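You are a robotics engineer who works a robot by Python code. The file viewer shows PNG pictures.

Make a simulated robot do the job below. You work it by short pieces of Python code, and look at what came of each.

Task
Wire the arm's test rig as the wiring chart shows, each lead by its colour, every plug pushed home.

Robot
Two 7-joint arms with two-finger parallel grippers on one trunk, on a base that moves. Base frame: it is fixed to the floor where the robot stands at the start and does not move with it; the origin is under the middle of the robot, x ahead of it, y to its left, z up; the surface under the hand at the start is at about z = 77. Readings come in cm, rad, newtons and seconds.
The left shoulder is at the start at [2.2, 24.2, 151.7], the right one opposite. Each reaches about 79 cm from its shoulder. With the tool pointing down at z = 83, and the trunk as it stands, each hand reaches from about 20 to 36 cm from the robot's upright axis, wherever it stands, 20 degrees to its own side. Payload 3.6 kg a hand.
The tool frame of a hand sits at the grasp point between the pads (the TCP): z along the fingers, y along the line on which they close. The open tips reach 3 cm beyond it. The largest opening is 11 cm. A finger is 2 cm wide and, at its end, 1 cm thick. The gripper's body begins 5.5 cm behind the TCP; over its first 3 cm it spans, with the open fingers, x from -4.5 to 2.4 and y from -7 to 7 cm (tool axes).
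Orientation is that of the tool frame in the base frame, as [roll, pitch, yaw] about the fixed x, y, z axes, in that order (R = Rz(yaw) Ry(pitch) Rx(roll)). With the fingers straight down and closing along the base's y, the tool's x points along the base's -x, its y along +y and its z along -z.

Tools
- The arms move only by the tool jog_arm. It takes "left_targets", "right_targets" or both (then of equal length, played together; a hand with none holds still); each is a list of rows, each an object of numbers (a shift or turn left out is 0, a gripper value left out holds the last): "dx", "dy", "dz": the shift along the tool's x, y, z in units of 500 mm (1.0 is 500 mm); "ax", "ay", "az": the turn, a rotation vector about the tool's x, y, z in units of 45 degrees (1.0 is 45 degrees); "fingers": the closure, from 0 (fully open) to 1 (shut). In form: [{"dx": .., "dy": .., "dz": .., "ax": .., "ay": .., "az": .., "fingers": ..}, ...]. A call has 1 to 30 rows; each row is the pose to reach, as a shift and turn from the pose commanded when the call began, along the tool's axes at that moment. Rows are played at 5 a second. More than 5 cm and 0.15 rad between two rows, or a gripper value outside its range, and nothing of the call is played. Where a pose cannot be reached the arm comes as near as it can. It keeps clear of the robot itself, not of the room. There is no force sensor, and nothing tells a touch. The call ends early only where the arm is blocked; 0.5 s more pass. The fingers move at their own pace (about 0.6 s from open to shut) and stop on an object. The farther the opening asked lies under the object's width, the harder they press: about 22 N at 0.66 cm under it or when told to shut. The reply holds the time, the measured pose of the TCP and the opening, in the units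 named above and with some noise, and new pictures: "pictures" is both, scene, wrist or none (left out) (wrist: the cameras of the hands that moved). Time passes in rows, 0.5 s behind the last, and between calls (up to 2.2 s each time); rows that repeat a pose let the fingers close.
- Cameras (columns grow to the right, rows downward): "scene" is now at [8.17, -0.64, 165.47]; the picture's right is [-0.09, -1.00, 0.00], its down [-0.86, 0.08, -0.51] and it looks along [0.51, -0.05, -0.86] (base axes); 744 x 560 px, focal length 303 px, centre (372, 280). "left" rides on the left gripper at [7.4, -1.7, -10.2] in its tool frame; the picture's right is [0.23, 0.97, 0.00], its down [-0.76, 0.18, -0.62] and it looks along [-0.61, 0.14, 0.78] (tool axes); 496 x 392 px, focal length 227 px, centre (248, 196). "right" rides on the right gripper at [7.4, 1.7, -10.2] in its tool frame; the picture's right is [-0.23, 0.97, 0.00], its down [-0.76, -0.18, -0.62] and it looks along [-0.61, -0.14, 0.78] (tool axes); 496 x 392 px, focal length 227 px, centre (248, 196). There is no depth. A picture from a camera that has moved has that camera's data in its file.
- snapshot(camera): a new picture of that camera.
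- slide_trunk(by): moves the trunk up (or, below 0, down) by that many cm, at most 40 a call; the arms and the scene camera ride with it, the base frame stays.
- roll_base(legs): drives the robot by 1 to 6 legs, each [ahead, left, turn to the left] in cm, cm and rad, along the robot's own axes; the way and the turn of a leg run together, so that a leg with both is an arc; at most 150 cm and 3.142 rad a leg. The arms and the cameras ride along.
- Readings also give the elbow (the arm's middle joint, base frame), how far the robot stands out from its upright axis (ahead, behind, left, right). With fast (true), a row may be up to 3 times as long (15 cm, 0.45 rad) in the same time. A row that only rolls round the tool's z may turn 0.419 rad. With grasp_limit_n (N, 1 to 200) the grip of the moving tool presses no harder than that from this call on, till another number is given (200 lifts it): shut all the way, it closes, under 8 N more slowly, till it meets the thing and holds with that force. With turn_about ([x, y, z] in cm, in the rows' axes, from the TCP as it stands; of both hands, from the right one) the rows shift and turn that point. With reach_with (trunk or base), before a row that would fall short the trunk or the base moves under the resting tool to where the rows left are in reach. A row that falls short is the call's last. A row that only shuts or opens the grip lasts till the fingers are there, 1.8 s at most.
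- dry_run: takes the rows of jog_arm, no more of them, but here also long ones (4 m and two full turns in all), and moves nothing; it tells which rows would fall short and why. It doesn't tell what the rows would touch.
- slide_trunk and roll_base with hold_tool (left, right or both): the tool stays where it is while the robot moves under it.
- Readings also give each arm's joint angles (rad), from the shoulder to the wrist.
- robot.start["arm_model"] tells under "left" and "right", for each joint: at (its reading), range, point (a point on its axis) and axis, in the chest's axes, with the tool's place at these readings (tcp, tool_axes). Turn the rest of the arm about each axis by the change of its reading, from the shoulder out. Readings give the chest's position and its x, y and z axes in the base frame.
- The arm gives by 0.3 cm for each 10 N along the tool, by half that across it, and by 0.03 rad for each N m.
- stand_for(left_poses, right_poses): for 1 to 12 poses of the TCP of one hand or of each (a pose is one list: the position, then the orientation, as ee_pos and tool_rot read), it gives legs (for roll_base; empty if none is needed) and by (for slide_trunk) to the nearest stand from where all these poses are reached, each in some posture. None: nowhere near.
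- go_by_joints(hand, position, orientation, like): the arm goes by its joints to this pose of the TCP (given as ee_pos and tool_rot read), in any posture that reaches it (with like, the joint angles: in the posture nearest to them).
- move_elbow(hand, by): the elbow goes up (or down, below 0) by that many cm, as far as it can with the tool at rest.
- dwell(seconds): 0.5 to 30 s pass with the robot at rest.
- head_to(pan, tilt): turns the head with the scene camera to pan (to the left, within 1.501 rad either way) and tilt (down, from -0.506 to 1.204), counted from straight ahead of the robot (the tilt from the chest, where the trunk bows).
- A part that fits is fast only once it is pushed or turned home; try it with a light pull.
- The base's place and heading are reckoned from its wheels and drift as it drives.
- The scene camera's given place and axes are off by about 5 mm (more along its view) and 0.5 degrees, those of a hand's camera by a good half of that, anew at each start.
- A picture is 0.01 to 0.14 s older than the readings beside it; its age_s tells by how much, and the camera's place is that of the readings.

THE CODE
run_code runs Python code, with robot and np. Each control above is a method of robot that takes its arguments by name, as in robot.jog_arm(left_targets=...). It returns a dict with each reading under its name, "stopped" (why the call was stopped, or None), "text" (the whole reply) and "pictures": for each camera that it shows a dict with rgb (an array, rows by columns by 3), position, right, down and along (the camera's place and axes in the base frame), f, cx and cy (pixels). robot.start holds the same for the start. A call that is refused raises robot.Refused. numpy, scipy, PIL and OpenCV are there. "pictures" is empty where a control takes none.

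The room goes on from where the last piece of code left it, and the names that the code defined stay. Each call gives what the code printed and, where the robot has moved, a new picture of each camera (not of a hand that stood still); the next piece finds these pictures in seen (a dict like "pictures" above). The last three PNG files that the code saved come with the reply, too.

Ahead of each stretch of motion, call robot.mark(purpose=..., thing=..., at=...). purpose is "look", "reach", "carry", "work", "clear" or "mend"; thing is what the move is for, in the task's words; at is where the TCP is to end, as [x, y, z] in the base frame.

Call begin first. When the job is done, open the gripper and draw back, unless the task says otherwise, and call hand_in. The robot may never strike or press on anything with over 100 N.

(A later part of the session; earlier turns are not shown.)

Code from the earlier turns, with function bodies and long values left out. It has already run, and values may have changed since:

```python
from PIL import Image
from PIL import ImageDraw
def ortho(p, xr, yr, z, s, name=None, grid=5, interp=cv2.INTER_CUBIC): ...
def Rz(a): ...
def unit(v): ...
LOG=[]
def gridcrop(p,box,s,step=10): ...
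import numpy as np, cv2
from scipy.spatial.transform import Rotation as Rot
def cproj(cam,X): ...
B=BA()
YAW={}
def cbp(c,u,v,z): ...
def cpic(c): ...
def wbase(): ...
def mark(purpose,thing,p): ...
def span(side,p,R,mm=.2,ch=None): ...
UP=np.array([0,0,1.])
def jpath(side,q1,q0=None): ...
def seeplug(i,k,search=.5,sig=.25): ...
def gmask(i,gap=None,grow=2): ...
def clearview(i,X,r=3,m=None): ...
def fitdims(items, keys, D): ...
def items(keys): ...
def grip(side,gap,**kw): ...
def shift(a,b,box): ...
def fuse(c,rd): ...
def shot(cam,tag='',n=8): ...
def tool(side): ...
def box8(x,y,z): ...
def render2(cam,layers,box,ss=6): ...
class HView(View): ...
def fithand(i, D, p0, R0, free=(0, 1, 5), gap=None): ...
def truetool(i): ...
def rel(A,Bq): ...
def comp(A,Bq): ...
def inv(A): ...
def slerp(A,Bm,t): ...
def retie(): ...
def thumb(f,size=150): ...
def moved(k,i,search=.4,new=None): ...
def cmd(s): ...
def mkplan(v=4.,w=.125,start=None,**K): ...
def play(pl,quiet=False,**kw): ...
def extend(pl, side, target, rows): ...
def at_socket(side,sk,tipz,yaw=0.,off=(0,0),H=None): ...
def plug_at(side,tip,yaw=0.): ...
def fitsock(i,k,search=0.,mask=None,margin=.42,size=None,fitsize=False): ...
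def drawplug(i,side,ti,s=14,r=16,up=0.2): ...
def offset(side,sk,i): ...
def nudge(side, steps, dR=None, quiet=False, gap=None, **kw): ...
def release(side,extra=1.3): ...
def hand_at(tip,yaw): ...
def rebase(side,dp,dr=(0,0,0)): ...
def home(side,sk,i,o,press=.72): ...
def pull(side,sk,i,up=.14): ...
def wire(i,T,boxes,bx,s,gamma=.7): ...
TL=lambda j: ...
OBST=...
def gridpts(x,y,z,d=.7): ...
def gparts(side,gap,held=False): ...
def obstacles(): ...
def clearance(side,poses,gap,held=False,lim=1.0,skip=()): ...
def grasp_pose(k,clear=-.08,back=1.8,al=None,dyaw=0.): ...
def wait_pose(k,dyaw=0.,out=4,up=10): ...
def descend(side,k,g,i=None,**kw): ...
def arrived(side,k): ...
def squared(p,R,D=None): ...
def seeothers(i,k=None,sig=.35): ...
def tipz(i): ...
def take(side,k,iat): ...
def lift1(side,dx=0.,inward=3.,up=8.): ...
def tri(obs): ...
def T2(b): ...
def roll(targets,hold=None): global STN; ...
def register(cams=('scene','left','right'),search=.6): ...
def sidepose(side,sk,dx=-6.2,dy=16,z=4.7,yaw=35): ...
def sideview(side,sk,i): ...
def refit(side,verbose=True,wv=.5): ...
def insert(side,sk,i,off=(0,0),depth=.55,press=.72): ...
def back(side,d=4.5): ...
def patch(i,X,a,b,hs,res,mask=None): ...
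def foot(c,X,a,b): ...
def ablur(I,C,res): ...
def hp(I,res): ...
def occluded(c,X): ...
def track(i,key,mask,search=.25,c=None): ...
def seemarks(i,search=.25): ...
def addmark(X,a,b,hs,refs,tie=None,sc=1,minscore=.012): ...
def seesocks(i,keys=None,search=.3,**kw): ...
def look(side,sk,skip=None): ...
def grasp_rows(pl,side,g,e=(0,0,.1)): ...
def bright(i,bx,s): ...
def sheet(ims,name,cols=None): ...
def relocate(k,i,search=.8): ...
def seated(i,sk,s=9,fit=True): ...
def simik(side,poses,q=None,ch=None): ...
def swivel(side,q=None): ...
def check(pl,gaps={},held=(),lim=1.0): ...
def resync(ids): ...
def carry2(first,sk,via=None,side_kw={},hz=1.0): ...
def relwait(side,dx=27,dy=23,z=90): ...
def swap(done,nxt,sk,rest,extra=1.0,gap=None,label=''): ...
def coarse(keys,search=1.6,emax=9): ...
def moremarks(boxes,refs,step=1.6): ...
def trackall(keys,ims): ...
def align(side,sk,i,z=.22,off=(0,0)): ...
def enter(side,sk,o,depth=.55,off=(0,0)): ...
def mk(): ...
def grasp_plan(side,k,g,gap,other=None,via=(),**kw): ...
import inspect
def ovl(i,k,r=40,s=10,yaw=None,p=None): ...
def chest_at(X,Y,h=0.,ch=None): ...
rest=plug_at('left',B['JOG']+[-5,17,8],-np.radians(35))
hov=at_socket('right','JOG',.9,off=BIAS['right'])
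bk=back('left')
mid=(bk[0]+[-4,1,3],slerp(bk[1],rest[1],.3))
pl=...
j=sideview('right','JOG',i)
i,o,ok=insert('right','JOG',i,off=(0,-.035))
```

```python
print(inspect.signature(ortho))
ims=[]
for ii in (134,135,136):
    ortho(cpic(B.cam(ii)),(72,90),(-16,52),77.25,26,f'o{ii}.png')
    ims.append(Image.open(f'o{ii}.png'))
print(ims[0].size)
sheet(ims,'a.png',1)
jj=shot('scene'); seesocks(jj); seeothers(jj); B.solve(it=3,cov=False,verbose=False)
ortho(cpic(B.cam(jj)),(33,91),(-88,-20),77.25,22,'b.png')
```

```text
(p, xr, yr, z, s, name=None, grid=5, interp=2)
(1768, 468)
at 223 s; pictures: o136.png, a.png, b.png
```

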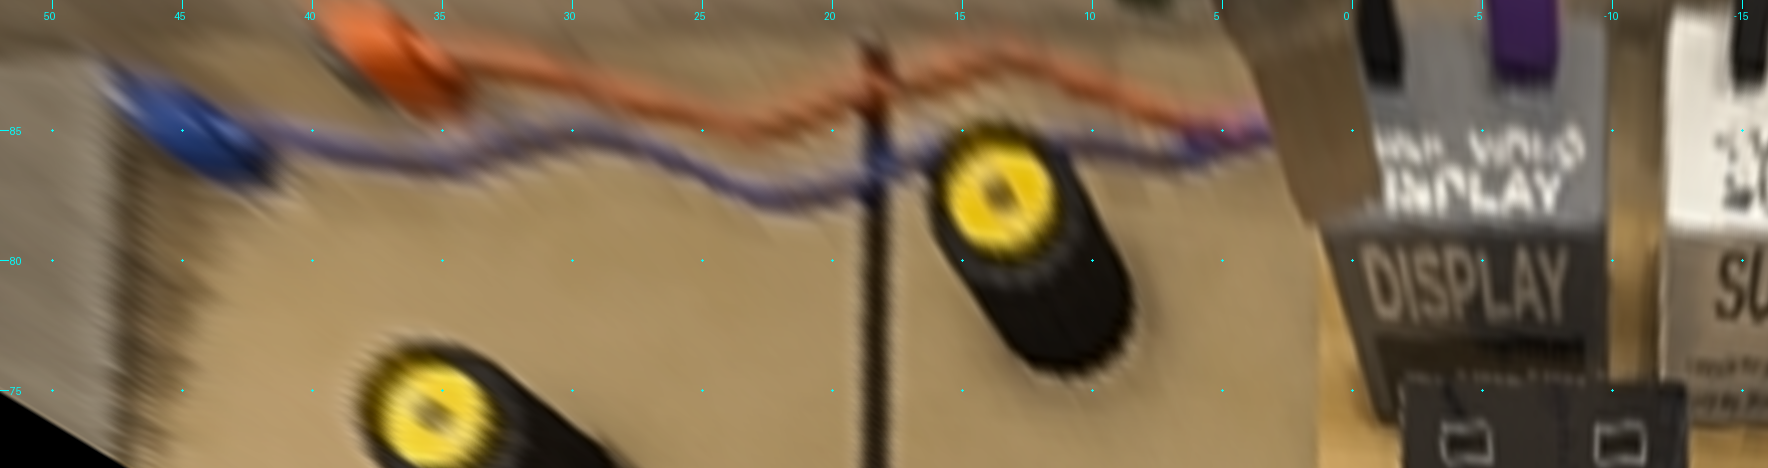

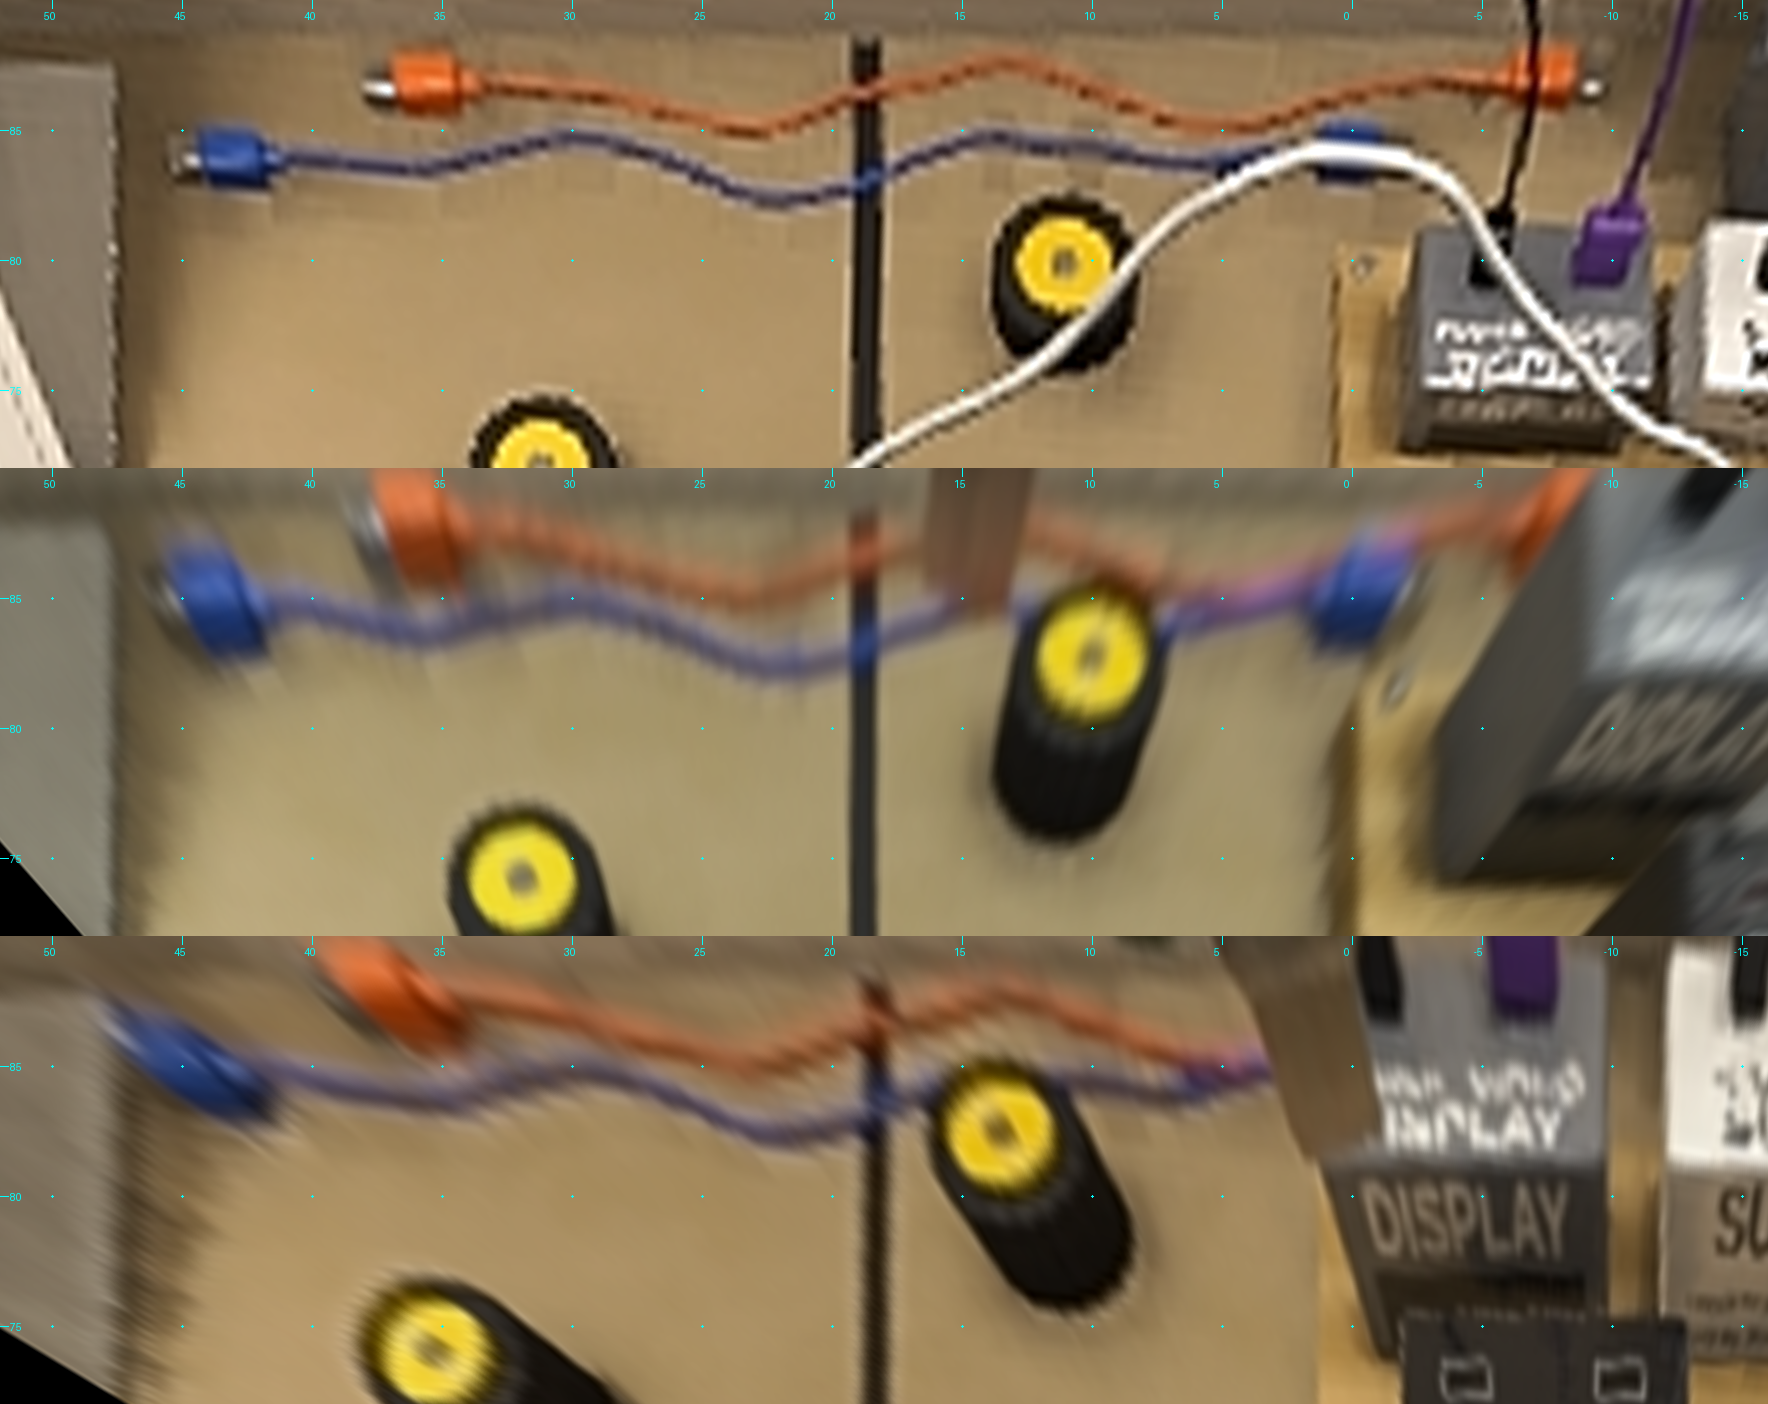

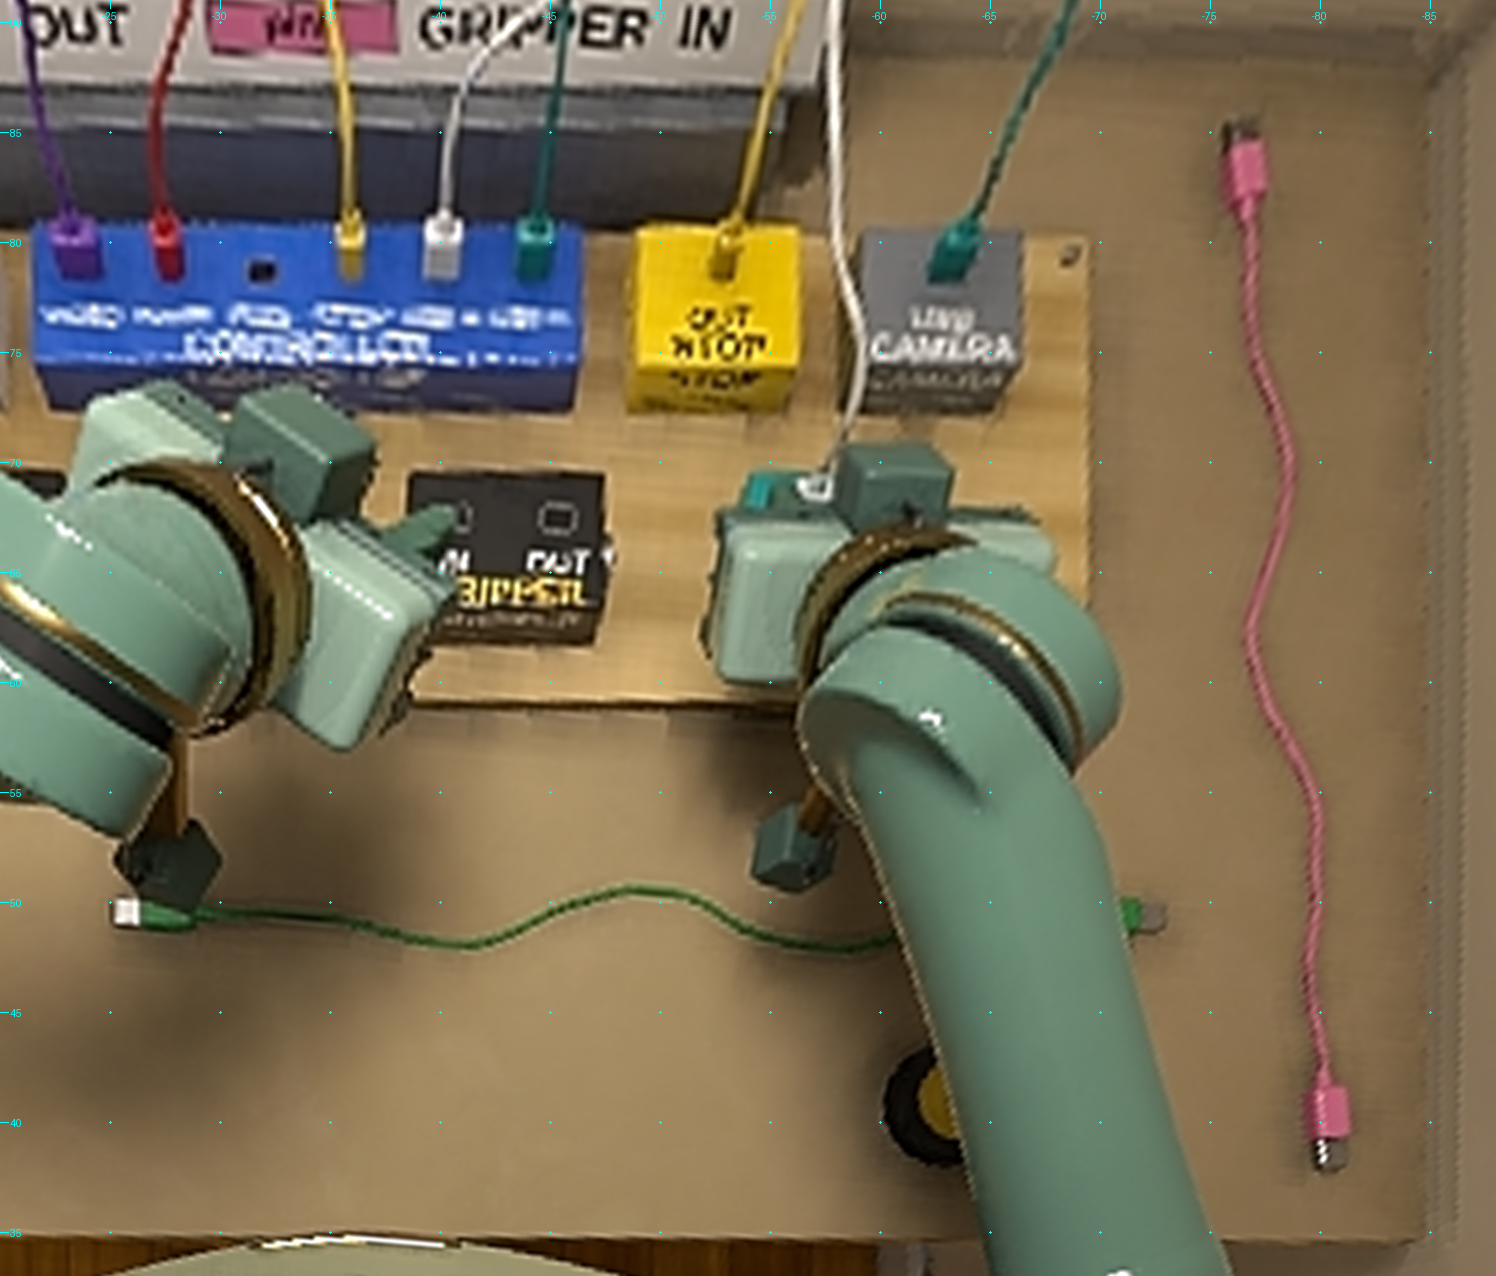

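```python
sc=[i for i in range(len(B.im)) if B.im[i]['name']=='scene']; print([(i,B.cam(i)['p'].round(0).tolist()) for i in sc])
def g8(i,bx,s,gain=1.3,gam=.8):
    rgb=B.cam(i)['rgb']; return gridcrop(np.clip(255*(rgb*gain/255.)**gam,0,255).astype(np.uint8),bx,s,10)
sheet([g8(150,(0,120,150,300),5,1.5),g8(139,(0,80,150,260),5,1.5)],'a.png')
sheet([g8(jj,(470,170,590,290),7,1.2),g8(jj,(530,330,650,450),7,1.2)],'b.png')
```

```text
[(0, [9.0, 0.0, 166.0]), (3, [12.0, 0.0, 144.0]), (6, [25.0, -23.0, 144.0]), (12, [25.0, -23.0, 143.0]), (17, [25.0, -23.0, 144.0]), (22, [25.0, -23.0, 144.0]), (44, [26.0, -11.0, 144.0]), (73, [28.0, -32.0, 144.0]), (100, [23.0, 64.0, 144.0]), (111, [30.0, -39.0, 144.0]), (126, [23.0, 13.0, 144.0]), (134, [23.0, 13.0, 144.0]), (137, [30.0, -38.0, 144.0]), (155, [30.0, -38.0, 144.0])]
at 223 s; pictures: a.png, b.png
```

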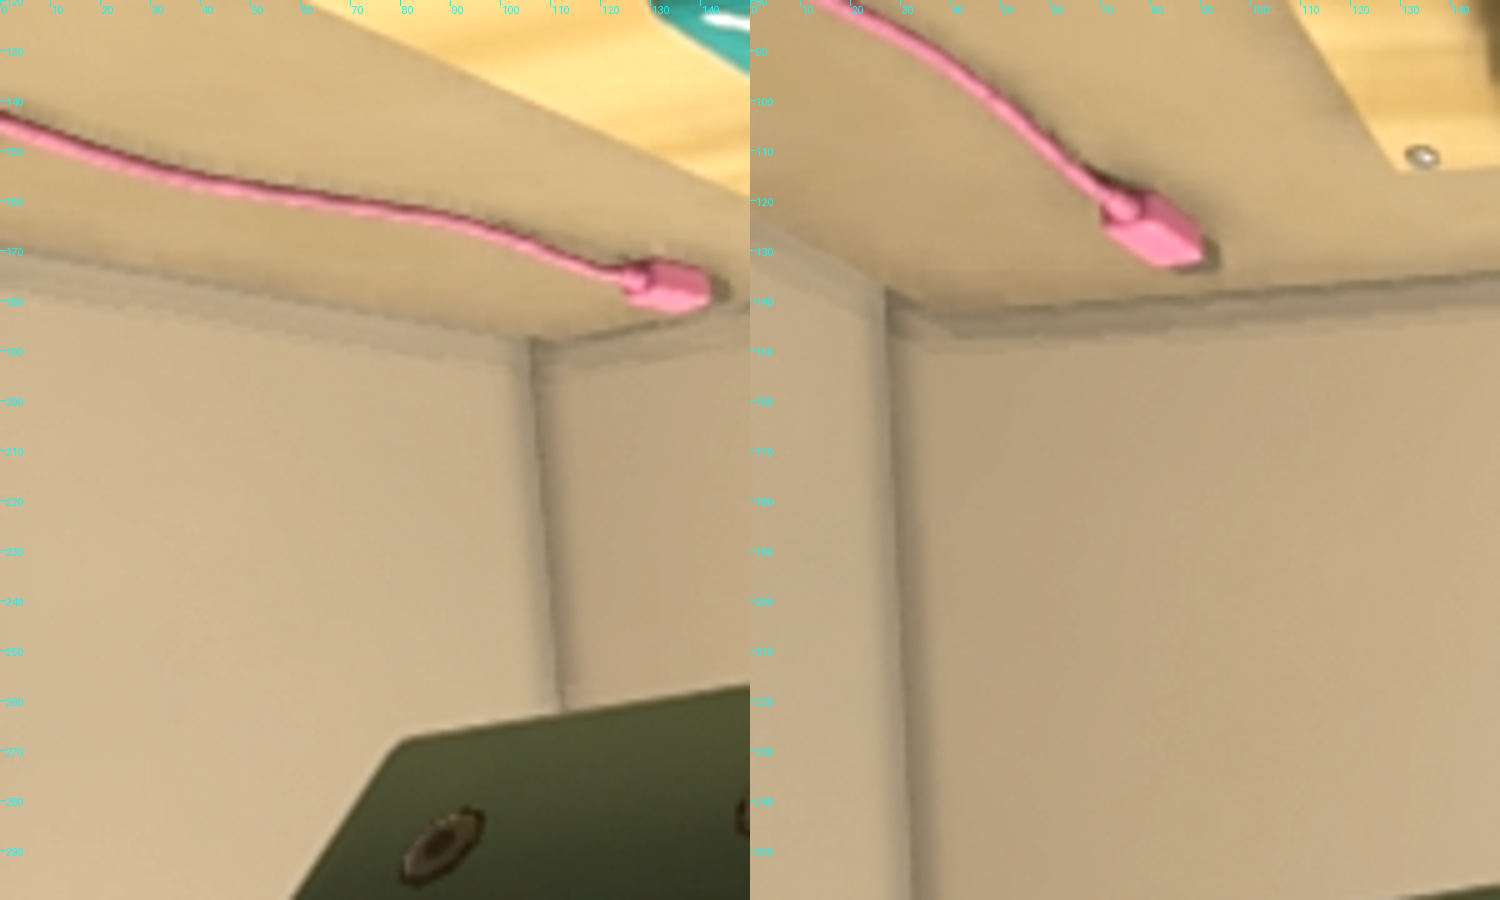

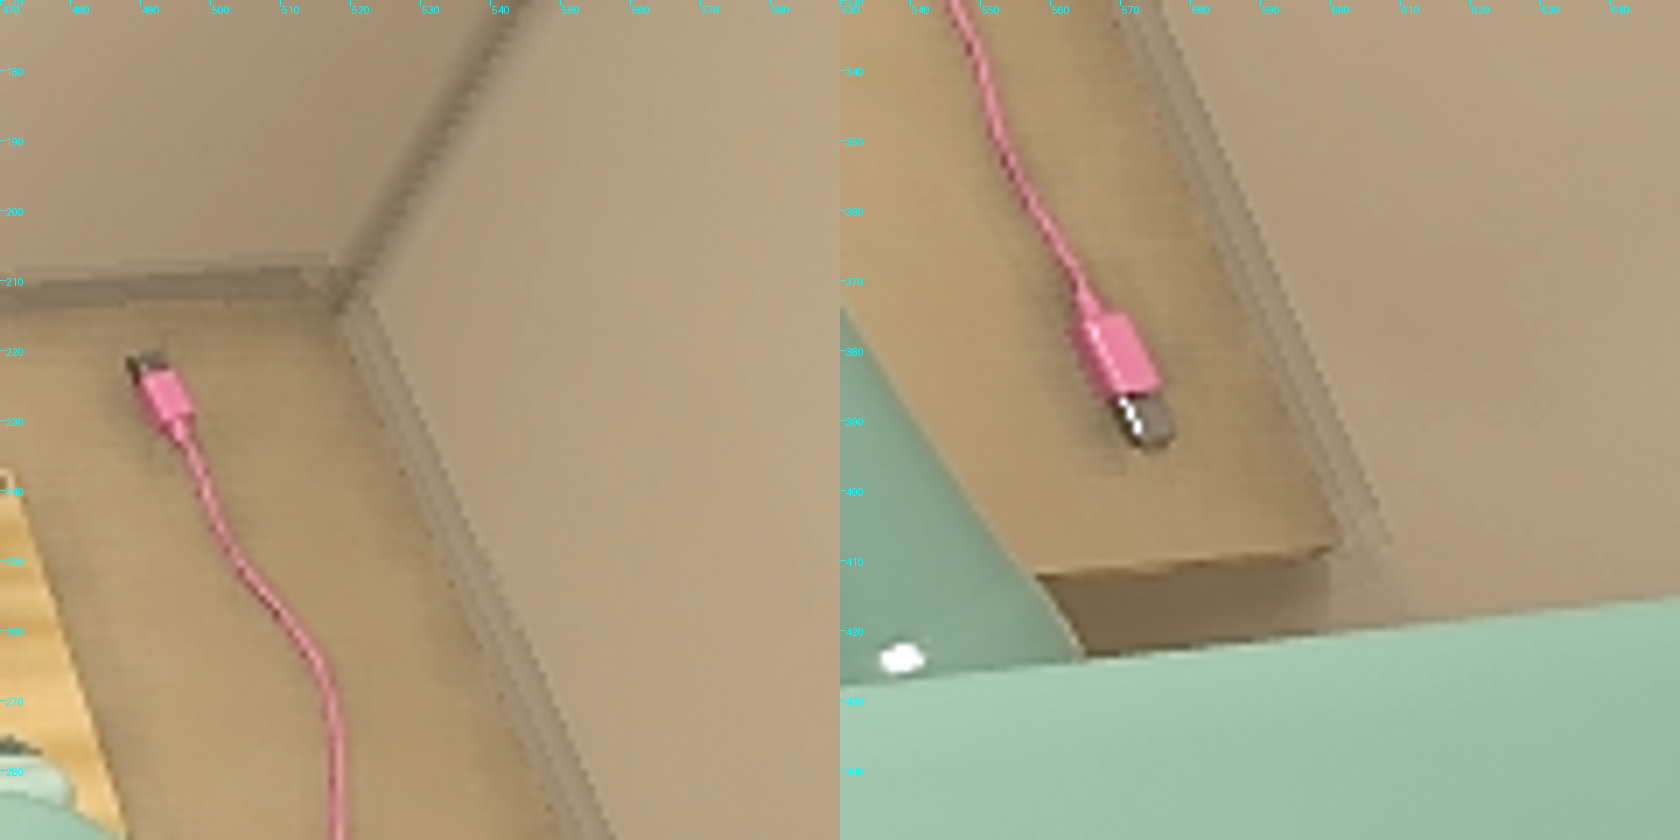

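```python
def ray(i,u,v):
    c=B.cam(i); p=cbp(c,u,v,0.); d=p-c['p']; return c['p'],d/np.linalg.norm(d)
def ray2(i,u,v):
    c=B.cam(i); d=c['R']@np.array([(u-c['cx'])/c['f'],(v-c['cy'])/c['f'],1.]); return c['p'],d
print(B.cam(139).keys())
L=[(139,27.3,142),(139,32.5,258),(150,106.3,192),(150,112.3,260),(155,519.5,211),(155,545.5,171)]
A=[];b_=[]
for i_,u,v in L:
    p,d=ray2(i_,u,v); n=unit(np.array([-d[1],d[0],0]))[:2]; A.append(n); b_.append(n@p[:2]); print(i_,p.round(1),np.degrees(np.arctan2(d[1],d[0])).round(2))
x=np.linalg.lstsq(np.array(A),np.array(b_),rcond=None)[0]; print(x,np.array(A)@x-b_)
sheet([g8(134,(624,60,744,220),6,1.2),g8(100,(624,60,744,220),6,1.2)],'a.png')
```

```text
dict_keys(['p', 'R', 'f', 'cx', 'cy', 'rgb', 'sig', 'name', 'st', 'tag', 'rd', 'i', 'p0', 'R0'])
139 [ 48.8 -61.4  95.3] -32.28
139 [ 48.8 -61.4  95.3] -32.28
150 [ 50.5 -54.1  88.1] -40.23
150 [ 50.5 -54.1  88.1] -40.19
155 [ 29.8 -37.7 143.7] -39.44
155 [ 29.8 -37.7 143.7] -39.82
[ 89.656 -87.224] [ 0.003  0.005 -0.014 -0.056 -0.226  0.288]
at 223 s; pictures: a.png
```

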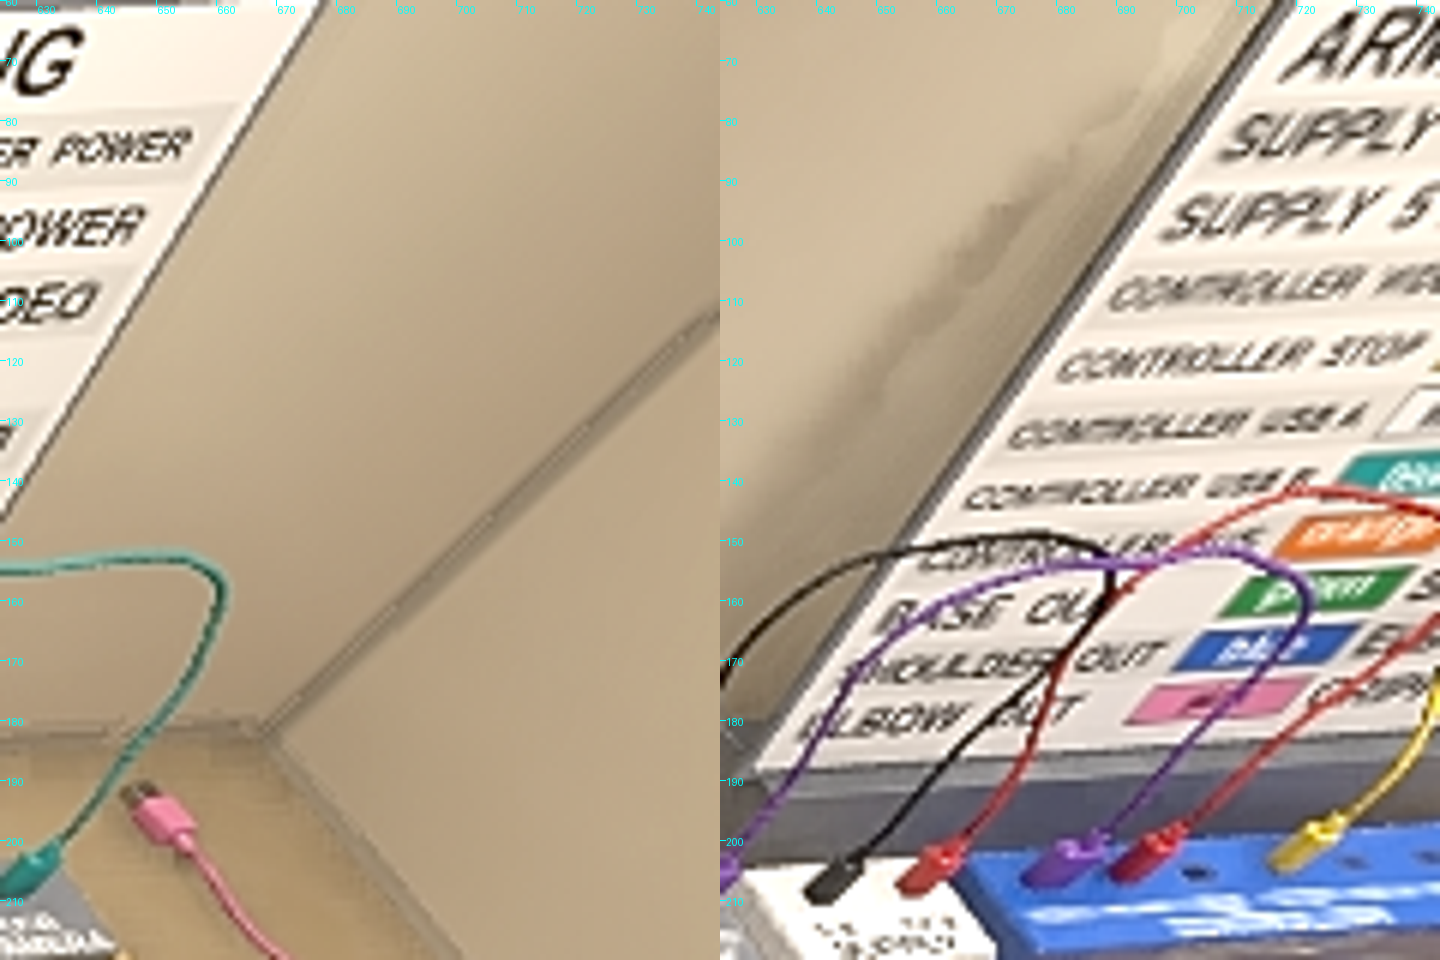

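```python
L+=[(134,720,131.3),(134,690,159.7),(134,740,113.3)]
A=[];b_=[]
for i_,u,v in L:
    p,d=ray2(i_,u,v); n=unit(np.array([-d[1],d[0],0]))[:2]; A.append(n); b_.append(n@p[:2])
x=np.linalg.lstsq(np.array(A),np.array(b_),rcond=None)[0]; print(x,(np.array(A)@x-b_).round(2))
print('table corner',cbp(B.cam(139),41,143,77.05),cbp(B.cam(150),112.5,188.5,77.05),cbp(B.cam(155),518,214,77.05),cbp(B.cam(155),601,408,77.05))
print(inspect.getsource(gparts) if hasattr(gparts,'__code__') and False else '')
P=gparts('left',3.,False)
for k,(X,r) in P.items(): print(k,X.min(0).round(1),X.max(0).round(1),r)
P=gparts('right',1.5,False)
for k,(X,r) in P.items(): print(k,X.min(0).round(1),X.max(0).round(1),r)
print(B['fing'])
```

```text
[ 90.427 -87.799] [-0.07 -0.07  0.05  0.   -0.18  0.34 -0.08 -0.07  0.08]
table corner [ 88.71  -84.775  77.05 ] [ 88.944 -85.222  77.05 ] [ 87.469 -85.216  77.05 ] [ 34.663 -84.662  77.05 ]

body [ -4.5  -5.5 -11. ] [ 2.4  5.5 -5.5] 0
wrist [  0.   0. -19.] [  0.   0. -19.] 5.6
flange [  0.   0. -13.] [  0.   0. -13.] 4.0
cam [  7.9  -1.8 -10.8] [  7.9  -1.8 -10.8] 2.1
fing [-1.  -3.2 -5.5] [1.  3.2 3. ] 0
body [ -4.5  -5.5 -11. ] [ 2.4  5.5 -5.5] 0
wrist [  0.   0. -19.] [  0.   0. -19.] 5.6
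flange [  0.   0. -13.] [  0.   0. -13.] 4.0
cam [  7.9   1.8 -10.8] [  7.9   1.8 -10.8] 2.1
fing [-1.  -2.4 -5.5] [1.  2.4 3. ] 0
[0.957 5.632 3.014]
at 223 s; pictures: none, as the robot has not moved
```

```python
OBST['backwall']=((90.1,120),(-120,200),(0,200)); OBST['rightwall']=((-100,120),(-120,-87.3),(0,200))
S0=robot.start; print({k:S0[k] for k in ['stands out','chest position','chest axes','trunk travel left (down, up)','robot x, y, heading']})
seen_=set()
for l in LOG:
    key=round(l['chest position'][2]); 
    if key not in seen_:
        seen_.add(key); bx,by,bh=l['robot x, y, heading']; c=Rz(-bh)@(np.array(l['chest position'])-[bx,by,0]); print(l['time'],c.round(1),np.round(l['chest axes'],3).tolist(),l['stands out'],l['trunk travel left (down, up)'])
print(min(l['stands out'][0] for l in LOG),min(l['stands out'][2] for l in LOG),min(l['stands out'][3] for l in LOG))
# which pictures look toward the trunk?
stn={}
for i_ in range(len(B.im)):
    if B.im[i_]['name']=='scene': stn[B.im[i_]['st']]=B.cam(i_)['p']
res=[]
for i_ in range(len(B.im)):
    c=B.cam(i_)
    if c['name']=='scene' or c['st'] not in stn: continue
    s=stn[c['st']]; n=[]
    for z in (30,45,60,75,90,105):
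        P_=np.array([s[0]-2,s[1]+1,z]); d=(P_-c['p'])@c['R']; 
        if d[2]>3:
            u,v=cproj(c,P_); 
            if 0<u<496 and 0<v<240: n.append(z)
    if n: res.append((i_,c['name'],n))
print(res)
```

```text
{'stands out': [40.4, 27.0, 38.3, 36.8], 'chest position': [0.14, 0.04, 151.76], 'chest axes': [[1.0, 0.0, -0.0045], [0.0, 1.0, 0.0], [0.0045, 0.0, 1.0]], 'trunk travel left (down, up)': [-63.0, 13.3], 'robot x, y, heading': [0.43, -0.08, 0.0]}
0.0 [ -0.3   0.1 151.8] [[1.0, 0.0, -0.004], [0.0, 1.0, 0.0], [0.004, 0.0, 1.0]] [40.4, 27.0, 38.3, 36.8] [-63.0, 13.3]
3.2 [  2.1   0.1 129.7] [[0.998, 0.0, -0.067], [0.0, 1.0, 0.0], [0.067, -0.0, 0.998]] [41.4, 27.0, 39.8, 36.9] [-41.0, 35.3]
35.4 29.6 31.7
[(16, 'right', [30, 45, 60]), (38, 'left', [30, 45, 60]), (56, 'right', [30, 45, 60]), (58, 'left', [30, 45, 60]), (74, 'left', [30, 45, 60]), (75, 'right', [30, 45, 60]), (101, 'left', [30, 45, 60]), (104, 'right', [30, 45, 60]), (108, 'left', [30]), (127, 'left', [30, 45, 60])]
at 223 s; pictures: none, as the robot has not moved
```

```python
ims=[]
for i_ in (16,38,56,58,74,75,101,104,127):
    I=Image.fromarray(np.clip(255*(B.cam(i_)['rgb']/255.)**.7,0,255).astype(np.uint8)).resize((660,522),Image.BICUBIC); ImageDraw.Draw(I).text((4,4),f"{i_} {B.cam(i_)['p'].round(0)} {stn[B.cam(i_)['st']].round(0)}",fill=(255,255,0)); ims.append(I)
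sheet(ims,'a.png',3)
print(robot.start['text'][:3000])
```

```text
time: 0.0
left_ee_pos: [34.5, 5.37, 121.93]
left_tool_rot: [3.14, 0.0, -3.141]
left_finger_gap: 11.0
left_joint angles: [0.867, 0.33, -1.143, 1.936, 1.93, -2.464, 2.309]
left_elbow: [26.04, 31.77, 132.85]
right_ee_pos: [33.99, -29.87, 112.75]
right_tool_rot: [3.142, 0.0, -3.141]
right_finger_gap: 11.01
right_joint angles: [0.087, -0.03, 0.208, 1.981, 1.23, -2.848, 1.052]
right_elbow: [7.58, -24.06, 121.13]
trunk travel left (down, up): [-63.0, 13.3]
robot x, y, heading: [0.43, -0.08, 0.0]
stands out: [40.4, 27.0, 38.3, 36.8]
chest position: [0.14, 0.04, 151.76]
chest axes: [[1.0, 0.0, -0.0045], [0.0, 1.0, 0.0], [0.0045, 0.0, 1.0]]
head pan, tilt: [-0.091, 1.031]
at 223 s; pictures: a.png
```

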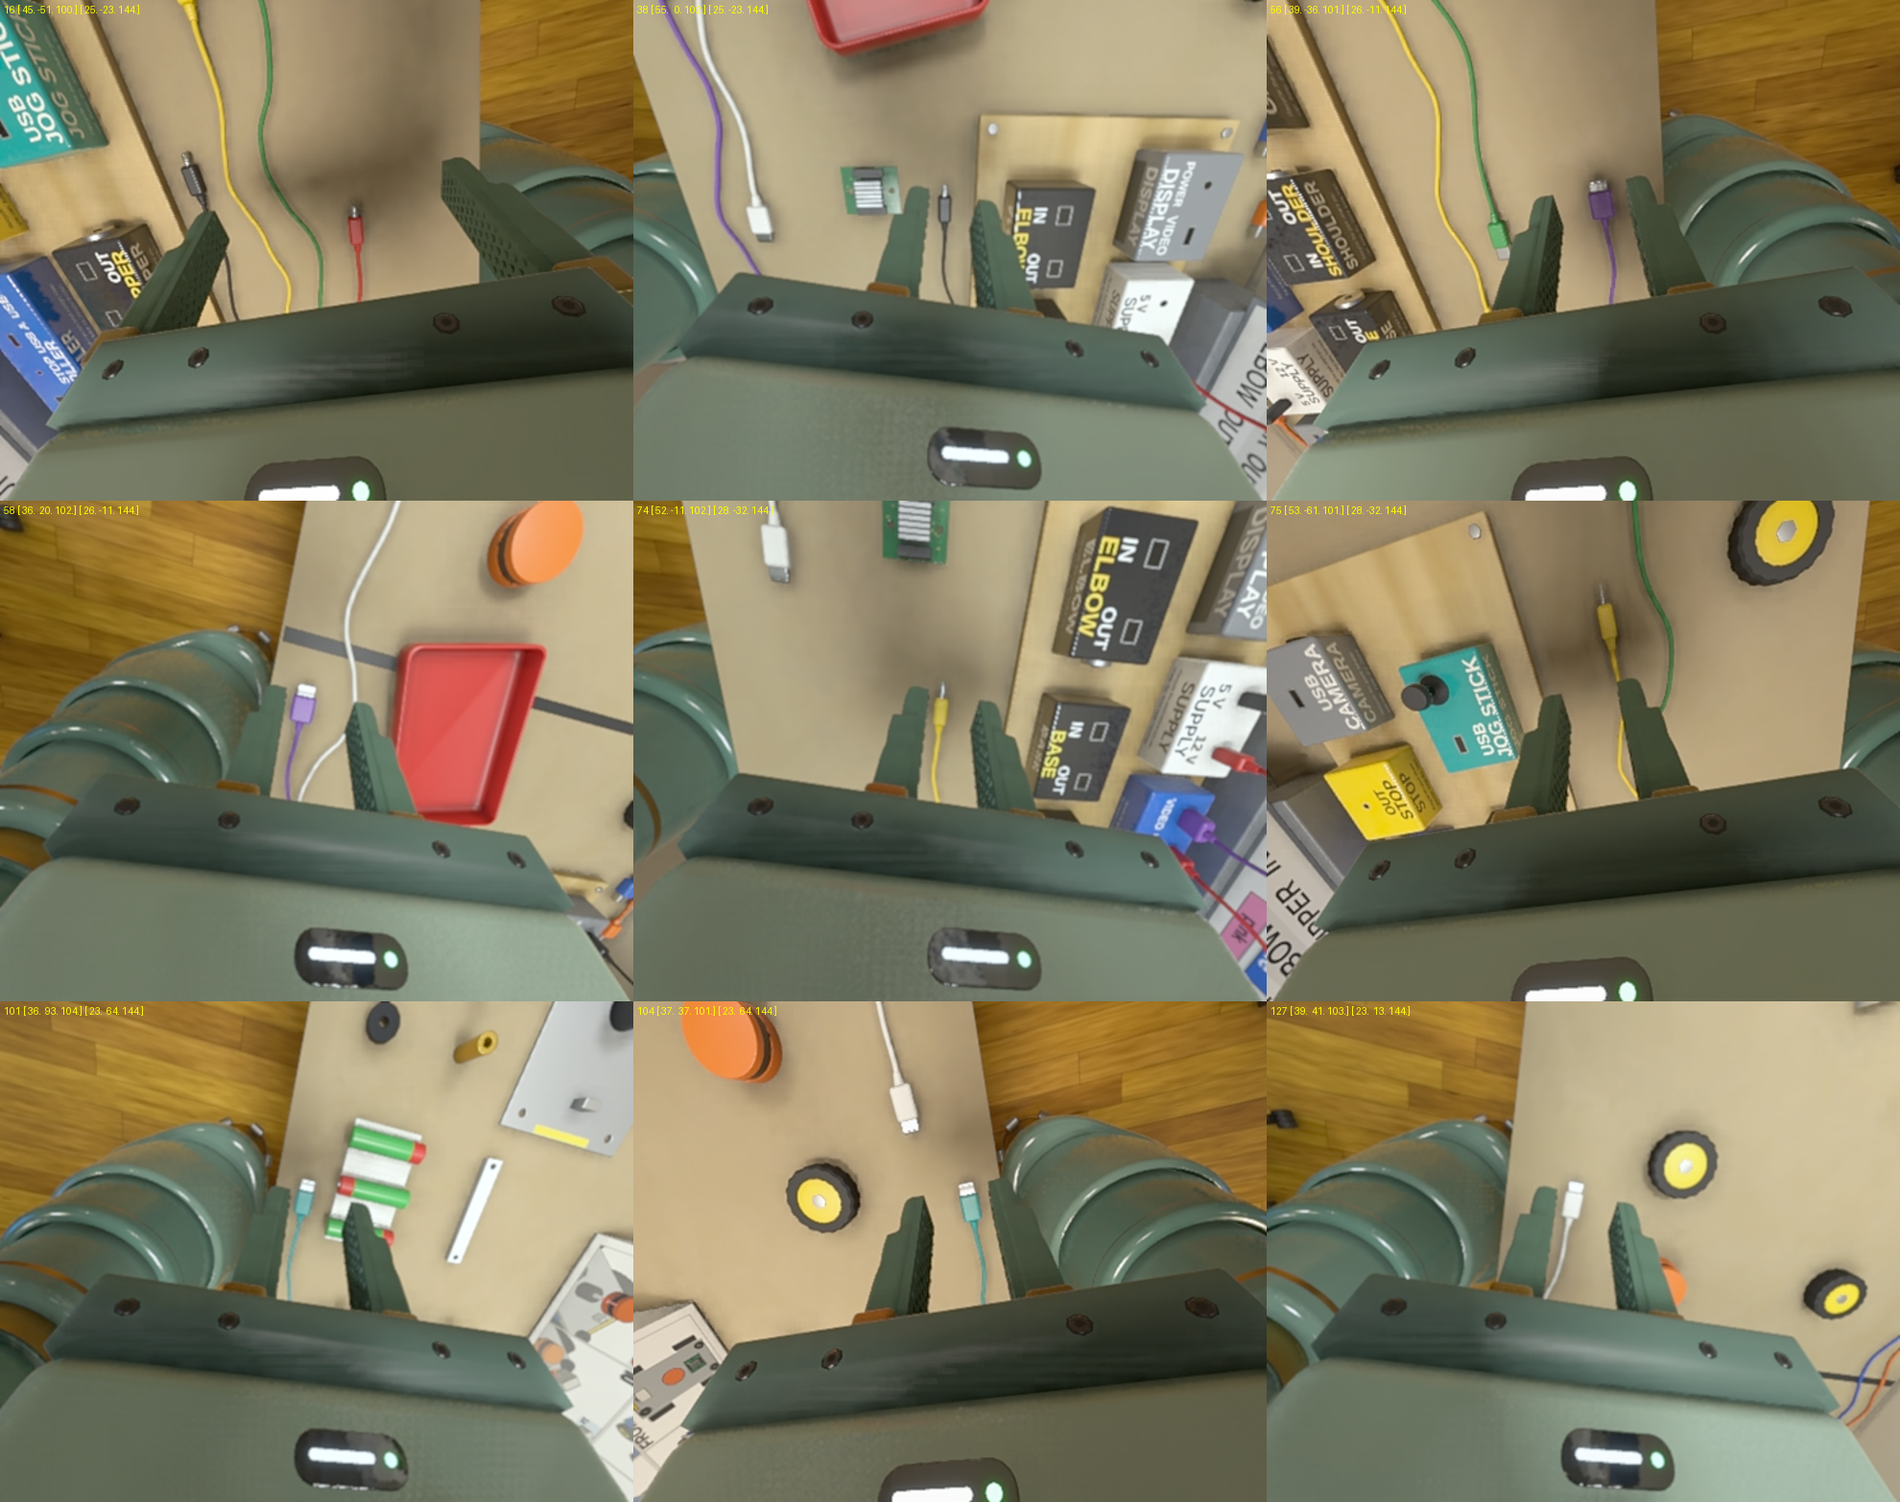

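```python
def Rax(a,t): return Rot.from_rotvec(unit(np.array(a,float))*t).as_matrix()
def lean_pose(k,dyaw=0.,rho=0.,clear=-.15,back=1.8,gap=2.6):
    p,R=grasp_pose(k,clear=clear,back=back,dyaw=dyaw); a=Rz(YAW[k]+dyaw)[:,0]; Q=Rax(a,rho); c=B[k].copy()
    p=c+Q@(p-c); R=Q@R
    low=min((p+R@[-1.,s*(gap/2+.7),3.])[2] for s in(1,-1)); p=p+UP*(B['zt'][0]+clear-low); return p,R
def chest_h(X,Y,h,dz=0.):
    tot=22+dz; pitch=.066+dz*.0055; off=2.6+dz*.2
    return np.r_[X,Y,0]+Rz(h)@[off,0,129.75-dz],Rz(h)@Rot.from_rotvec([0,pitch,0]).as_matrix()
print(B['orangeL'],YAW['orangeL'],B['blueL'],YAW['blueL'])
for dy,rho in[(0,0),(-10,-10),(-15,-5),(-20,0),(-15,-8),(-25,0)]:
    g=lean_pose('orangeL',np.radians(dy),np.radians(rho)); print(dy,rho,g[0].round(1),clearance('left',[g],2.6,False,2.5))
gO=lean_pose('orangeL',np.radians(-15),np.radians(-6)); gB=lean_pose('blueL',np.radians(-5),0)
for dz in(0,8,15):
  for X,Y in[(18,-3)]:
    for h in(-.3,-.5,-.7,-.9,-1.1):
        ch=chest_h(X,Y,h,dz); print(dz,X,Y,h,span('left',*gO,ch=ch),span('left',*gB,ch=ch))
```

```text
[86.297 35.424 77.589] 1.584848854169936 [83.542 42.849 77.585] 1.5852668850189278
0 0 [86.3 33.3 79.7] {('body', 'backwall'): (-1.88, 0), ('wrist', 'backwall'): (-2.02, 0), ('flange', 'backwall'): (-0.36, 0), ('fing', 'table'): (-0.12, 0), ('fing', 'backwall'): (0.71, 0)}
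-10 -10 [85.6 33.4 80. ] {('body', 'backwall'): (0.41, 0), ('fing', 'table'): (-0.18, 0), ('fing', 'backwall'): (1.44, 0)}
-15 -5 [85.6 33.4 79.9] {('body', 'backwall'): (0.2, 0), ('fing', 'table'): (-0.15, 0), ('fing', 'backwall'): (1.34, 0)}
-20 0 [85.6 33.5 79.7] {('body', 'backwall'): (0.02, 0), ('fing', 'table'): (-0.12, 0), ('fing', 'backwall'): (1.27, 0)}
-15 -8 [85.5 33.5 80. ] {('body', 'backwall'): (0.62, 0), ('fing', 'table'): (-0.17, 0), ('fing', 'backwall'): (1.47, 0)}
-25 0 [85.4 33.5 79.7] {('body', 'backwall'): (0.54, 0), ('fing', 'table'): (-0.12, 0), ('fing', 'backwall'): (1.37, 0)}
0 18 -3 -0.3 - -
0 18 -3 -0.5 0.1-2.2 -
0 18 -3 -0.7 0.1-2.2 0.1-2.2
0 18 -3 -0.9 0.1-2.2 0.1-2.2
0 18 -3 -1.1 0.1-2.2 0.1-2.2
8 18 -3 -0.3 0.1-2.2 0.1-2.2
8 18 -3 -0.5 0.1-2.2 0.1-2.2
8 18 -3 -0.7 0.1-2.2 0.1-2.2
8 18 -3 -0.9 0.1-2.2 0.1-2.2
8 18 -3 -1.1 0.1-1.7 0.1-1.8
15 18 -3 -0.3 0.1-2.2 0.1-2.2
15 18 -3 -0.5 0.1-2.1 0.1-2.1
15 18 -3 -0.7 0.1-2.2 0.1-2.2
15 18 -3 -0.9 0.1-2.2 0.1-2.2
15 18 -3 -1.1 0.1-2.2 0.1-2.0
at 223 s; pictures: none, as the robot has not moved
```

```python
import linecache,re
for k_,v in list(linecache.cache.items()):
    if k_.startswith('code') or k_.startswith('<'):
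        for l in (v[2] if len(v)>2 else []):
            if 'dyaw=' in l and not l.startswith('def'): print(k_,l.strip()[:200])
def tool_bp(i,u,v,x=2.4):
    p,d=ray2(i,u,v); T=truetool(i); p=T[1].T@(p-T[0]); d=T[1].T@d; t=(x-p[0])/d[0]; return (p+t*d).round(2)
for uv in[(80,267),(38,333),(462,210),(495,245)]: print('right',uv,tool_bp(154,*uv))
for uv in[(81,214),(36,272),(416,262),(446,322)]: print('left',uv,tool_bp(149,*uv))
c=B.cam(155); T=truetool(154); im=cv2.resize(c['rgb'].astype(np.uint8)[230:350,290:520],None,fx=7,fy=7,interpolation=cv2.INTER_CUBIC)
for T in(truetool(154),truetool(149)):
    V=box8((-4.5,2.4),(-5.5,5.5),(-11,-5.5))[0]@T[1].T+T[0]; U=(cproj(c,V)-[290,230])*7
    for a in range(8):
        for b2 in range(a):
            if np.sum(np.abs((V[a]-V[b2])@T[1])>.1)==1: cv2.line(im,tuple(U[a].astype(int)),tuple(U[b2].astype(int)),(255,255,0),1)
Image.fromarray(im).save('a.png')
```

```text
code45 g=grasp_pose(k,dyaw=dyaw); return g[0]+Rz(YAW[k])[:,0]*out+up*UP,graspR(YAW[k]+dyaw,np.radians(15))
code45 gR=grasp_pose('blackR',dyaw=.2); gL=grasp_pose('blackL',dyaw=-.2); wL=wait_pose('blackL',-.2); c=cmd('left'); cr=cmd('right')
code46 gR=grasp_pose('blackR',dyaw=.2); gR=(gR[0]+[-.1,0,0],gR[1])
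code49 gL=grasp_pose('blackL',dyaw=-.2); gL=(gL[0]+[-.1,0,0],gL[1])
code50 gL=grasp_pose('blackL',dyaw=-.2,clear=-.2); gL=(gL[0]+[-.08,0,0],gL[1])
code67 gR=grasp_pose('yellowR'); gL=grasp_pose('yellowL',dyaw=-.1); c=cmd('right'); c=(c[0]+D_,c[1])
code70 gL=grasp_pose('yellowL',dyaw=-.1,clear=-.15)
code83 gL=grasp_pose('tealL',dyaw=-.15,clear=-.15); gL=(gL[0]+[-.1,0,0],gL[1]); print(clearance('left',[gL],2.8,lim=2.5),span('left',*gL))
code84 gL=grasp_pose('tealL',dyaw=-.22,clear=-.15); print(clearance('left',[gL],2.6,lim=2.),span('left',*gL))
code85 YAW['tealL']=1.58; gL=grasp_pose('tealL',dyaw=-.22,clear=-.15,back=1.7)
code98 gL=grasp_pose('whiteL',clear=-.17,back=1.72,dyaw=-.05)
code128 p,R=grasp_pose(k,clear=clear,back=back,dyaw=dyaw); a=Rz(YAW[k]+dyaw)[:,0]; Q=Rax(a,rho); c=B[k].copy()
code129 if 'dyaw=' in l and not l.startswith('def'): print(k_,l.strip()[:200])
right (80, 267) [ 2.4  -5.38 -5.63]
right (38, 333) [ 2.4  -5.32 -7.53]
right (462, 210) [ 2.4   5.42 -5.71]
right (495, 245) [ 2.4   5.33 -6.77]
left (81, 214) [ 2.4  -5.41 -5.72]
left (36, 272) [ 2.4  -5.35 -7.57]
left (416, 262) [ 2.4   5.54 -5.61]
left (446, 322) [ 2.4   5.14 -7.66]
at 223 s; pictures: a.png
```

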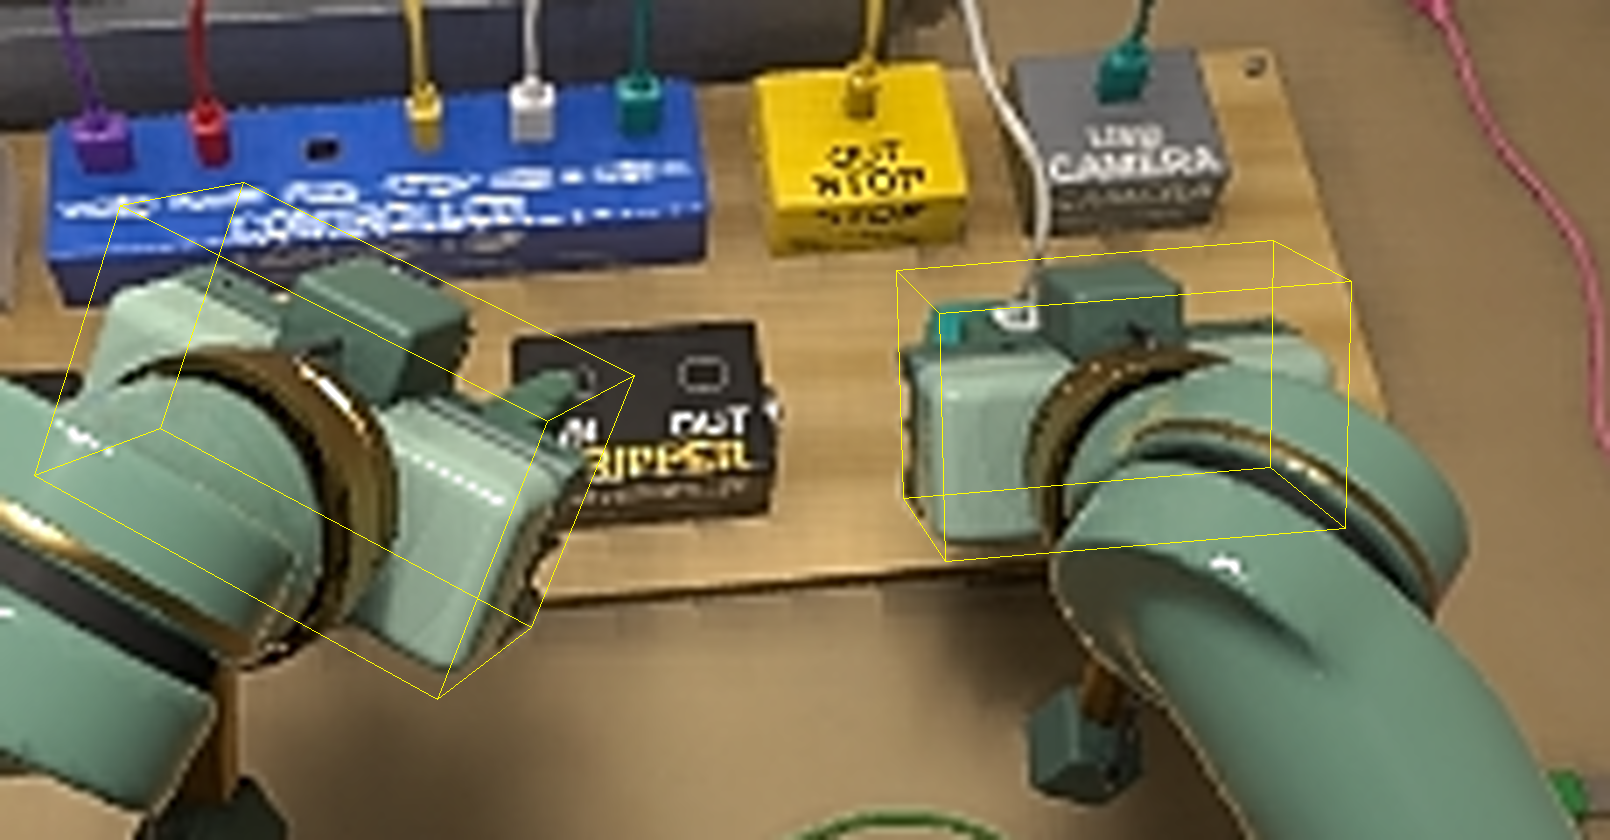

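```python
wR=relwait('right',31,22,93); wL=relwait('left',37,24,97)
def mk():
    bk=back('right'); return mkplan(right=[bk,(bk[0]+[-4,0,3],slerp(bk[1],wR[1],.15)),wR],left=[wL],gl=3.6,dl=2)
pl=mk(); print(check(pl,{'right':2.4,'left':3.6}),len(pl['left']['poses']))
# after the roll
b=wbase(); ST_=(18,-3,-.72); ch=chest_at(*ST_); M=comp((np.r_[ST_[:2],0],Rz(ST_[2])),inv((np.r_[b[:2],0],Rz(b[2]))))
q0=simik('left',pl['left']['poses'])[-1][0]; t0=comp(M,wL); gO=grasp_pose('orangeL',clear=-.15,dyaw=-.52); print(t0[0],gO[0])
p2=mkplan(start={'left':t0},left=[(np.array([66,14,96.]),slerp(t0[1],gO[1],.5)),(gO[0]+[-2.5,-1,7],gO[1]),(gO[0]+2*UP,gO[1]),gO])
S_=simik('left',p2['left']['poses'],q0,ch); print(len(S_)); 
for v in S_[::3]+S_[-1:]: print(v[0].round(2),v[1].round(0),v[2].round(0),round(v[3],2))
print(clearance('left',p2['left']['poses'],3.4,False,2))
```

```text
left clear {} span 1.1-2.1
  right clear {('fing', 'stick'): (0.7, 0), ('fing', 'plugJOG'): (0.43, 0)} span 1.1-2.0
  hands apart 9.8
18 rows: every row is in reach
   left elbow end [ 47.   7. 128.] Y range -1.0 7.0 zmin 112.0 margin 0.41 phi 1.88
   right elbow end [ 22. -53.  99.] Y range -68.0 -53.0 zmin 98.0 margin -0.57 phi -0.3
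True 18
[61.564 -9.867 97.   ] [85.285 33.597 79.745]
17
[ 1.64  0.78 -2.08  2.08  1.76 -1.67  0.31] [ 69.  11. 128.] [ 58. -13. 115.] 0.43
[ 1.67  1.05 -2.22  2.25  1.64 -1.77  0.34] [ 68.  20. 128.] [ 59.  -4. 114.] 0.27
[ 1.67  1.37 -2.33  2.26  1.44 -1.82  0.19] [ 64.  29. 128.] [ 62.   5. 112.] 0.24
[ 1.62  1.5  -2.38  2.01  1.22 -1.63 -0.06] [ 61.  32. 127.] [ 67.  12. 107.] 0.19
[ 1.5   1.38 -2.44  1.58  1.11 -1.29 -0.22] [ 63.  30. 126.] [ 74.  19. 102.] 0.13
[ 1.15  1.05 -2.47  1.    1.24 -0.85 -0.36] [ 65.  22. 120.] [79. 22. 94.] 0.1
[ 1.11  1.02 -2.46  0.95  1.26 -0.83 -0.38] [ 65.  22. 119.] [79. 22. 93.] 0.11
{('body', 'backwall'): (1.07, 16), ('fing', 'backwall'): (1.06, 16), ('fing', 'table'): (-0.12, 16)}
at 223 s; pictures: scene
```

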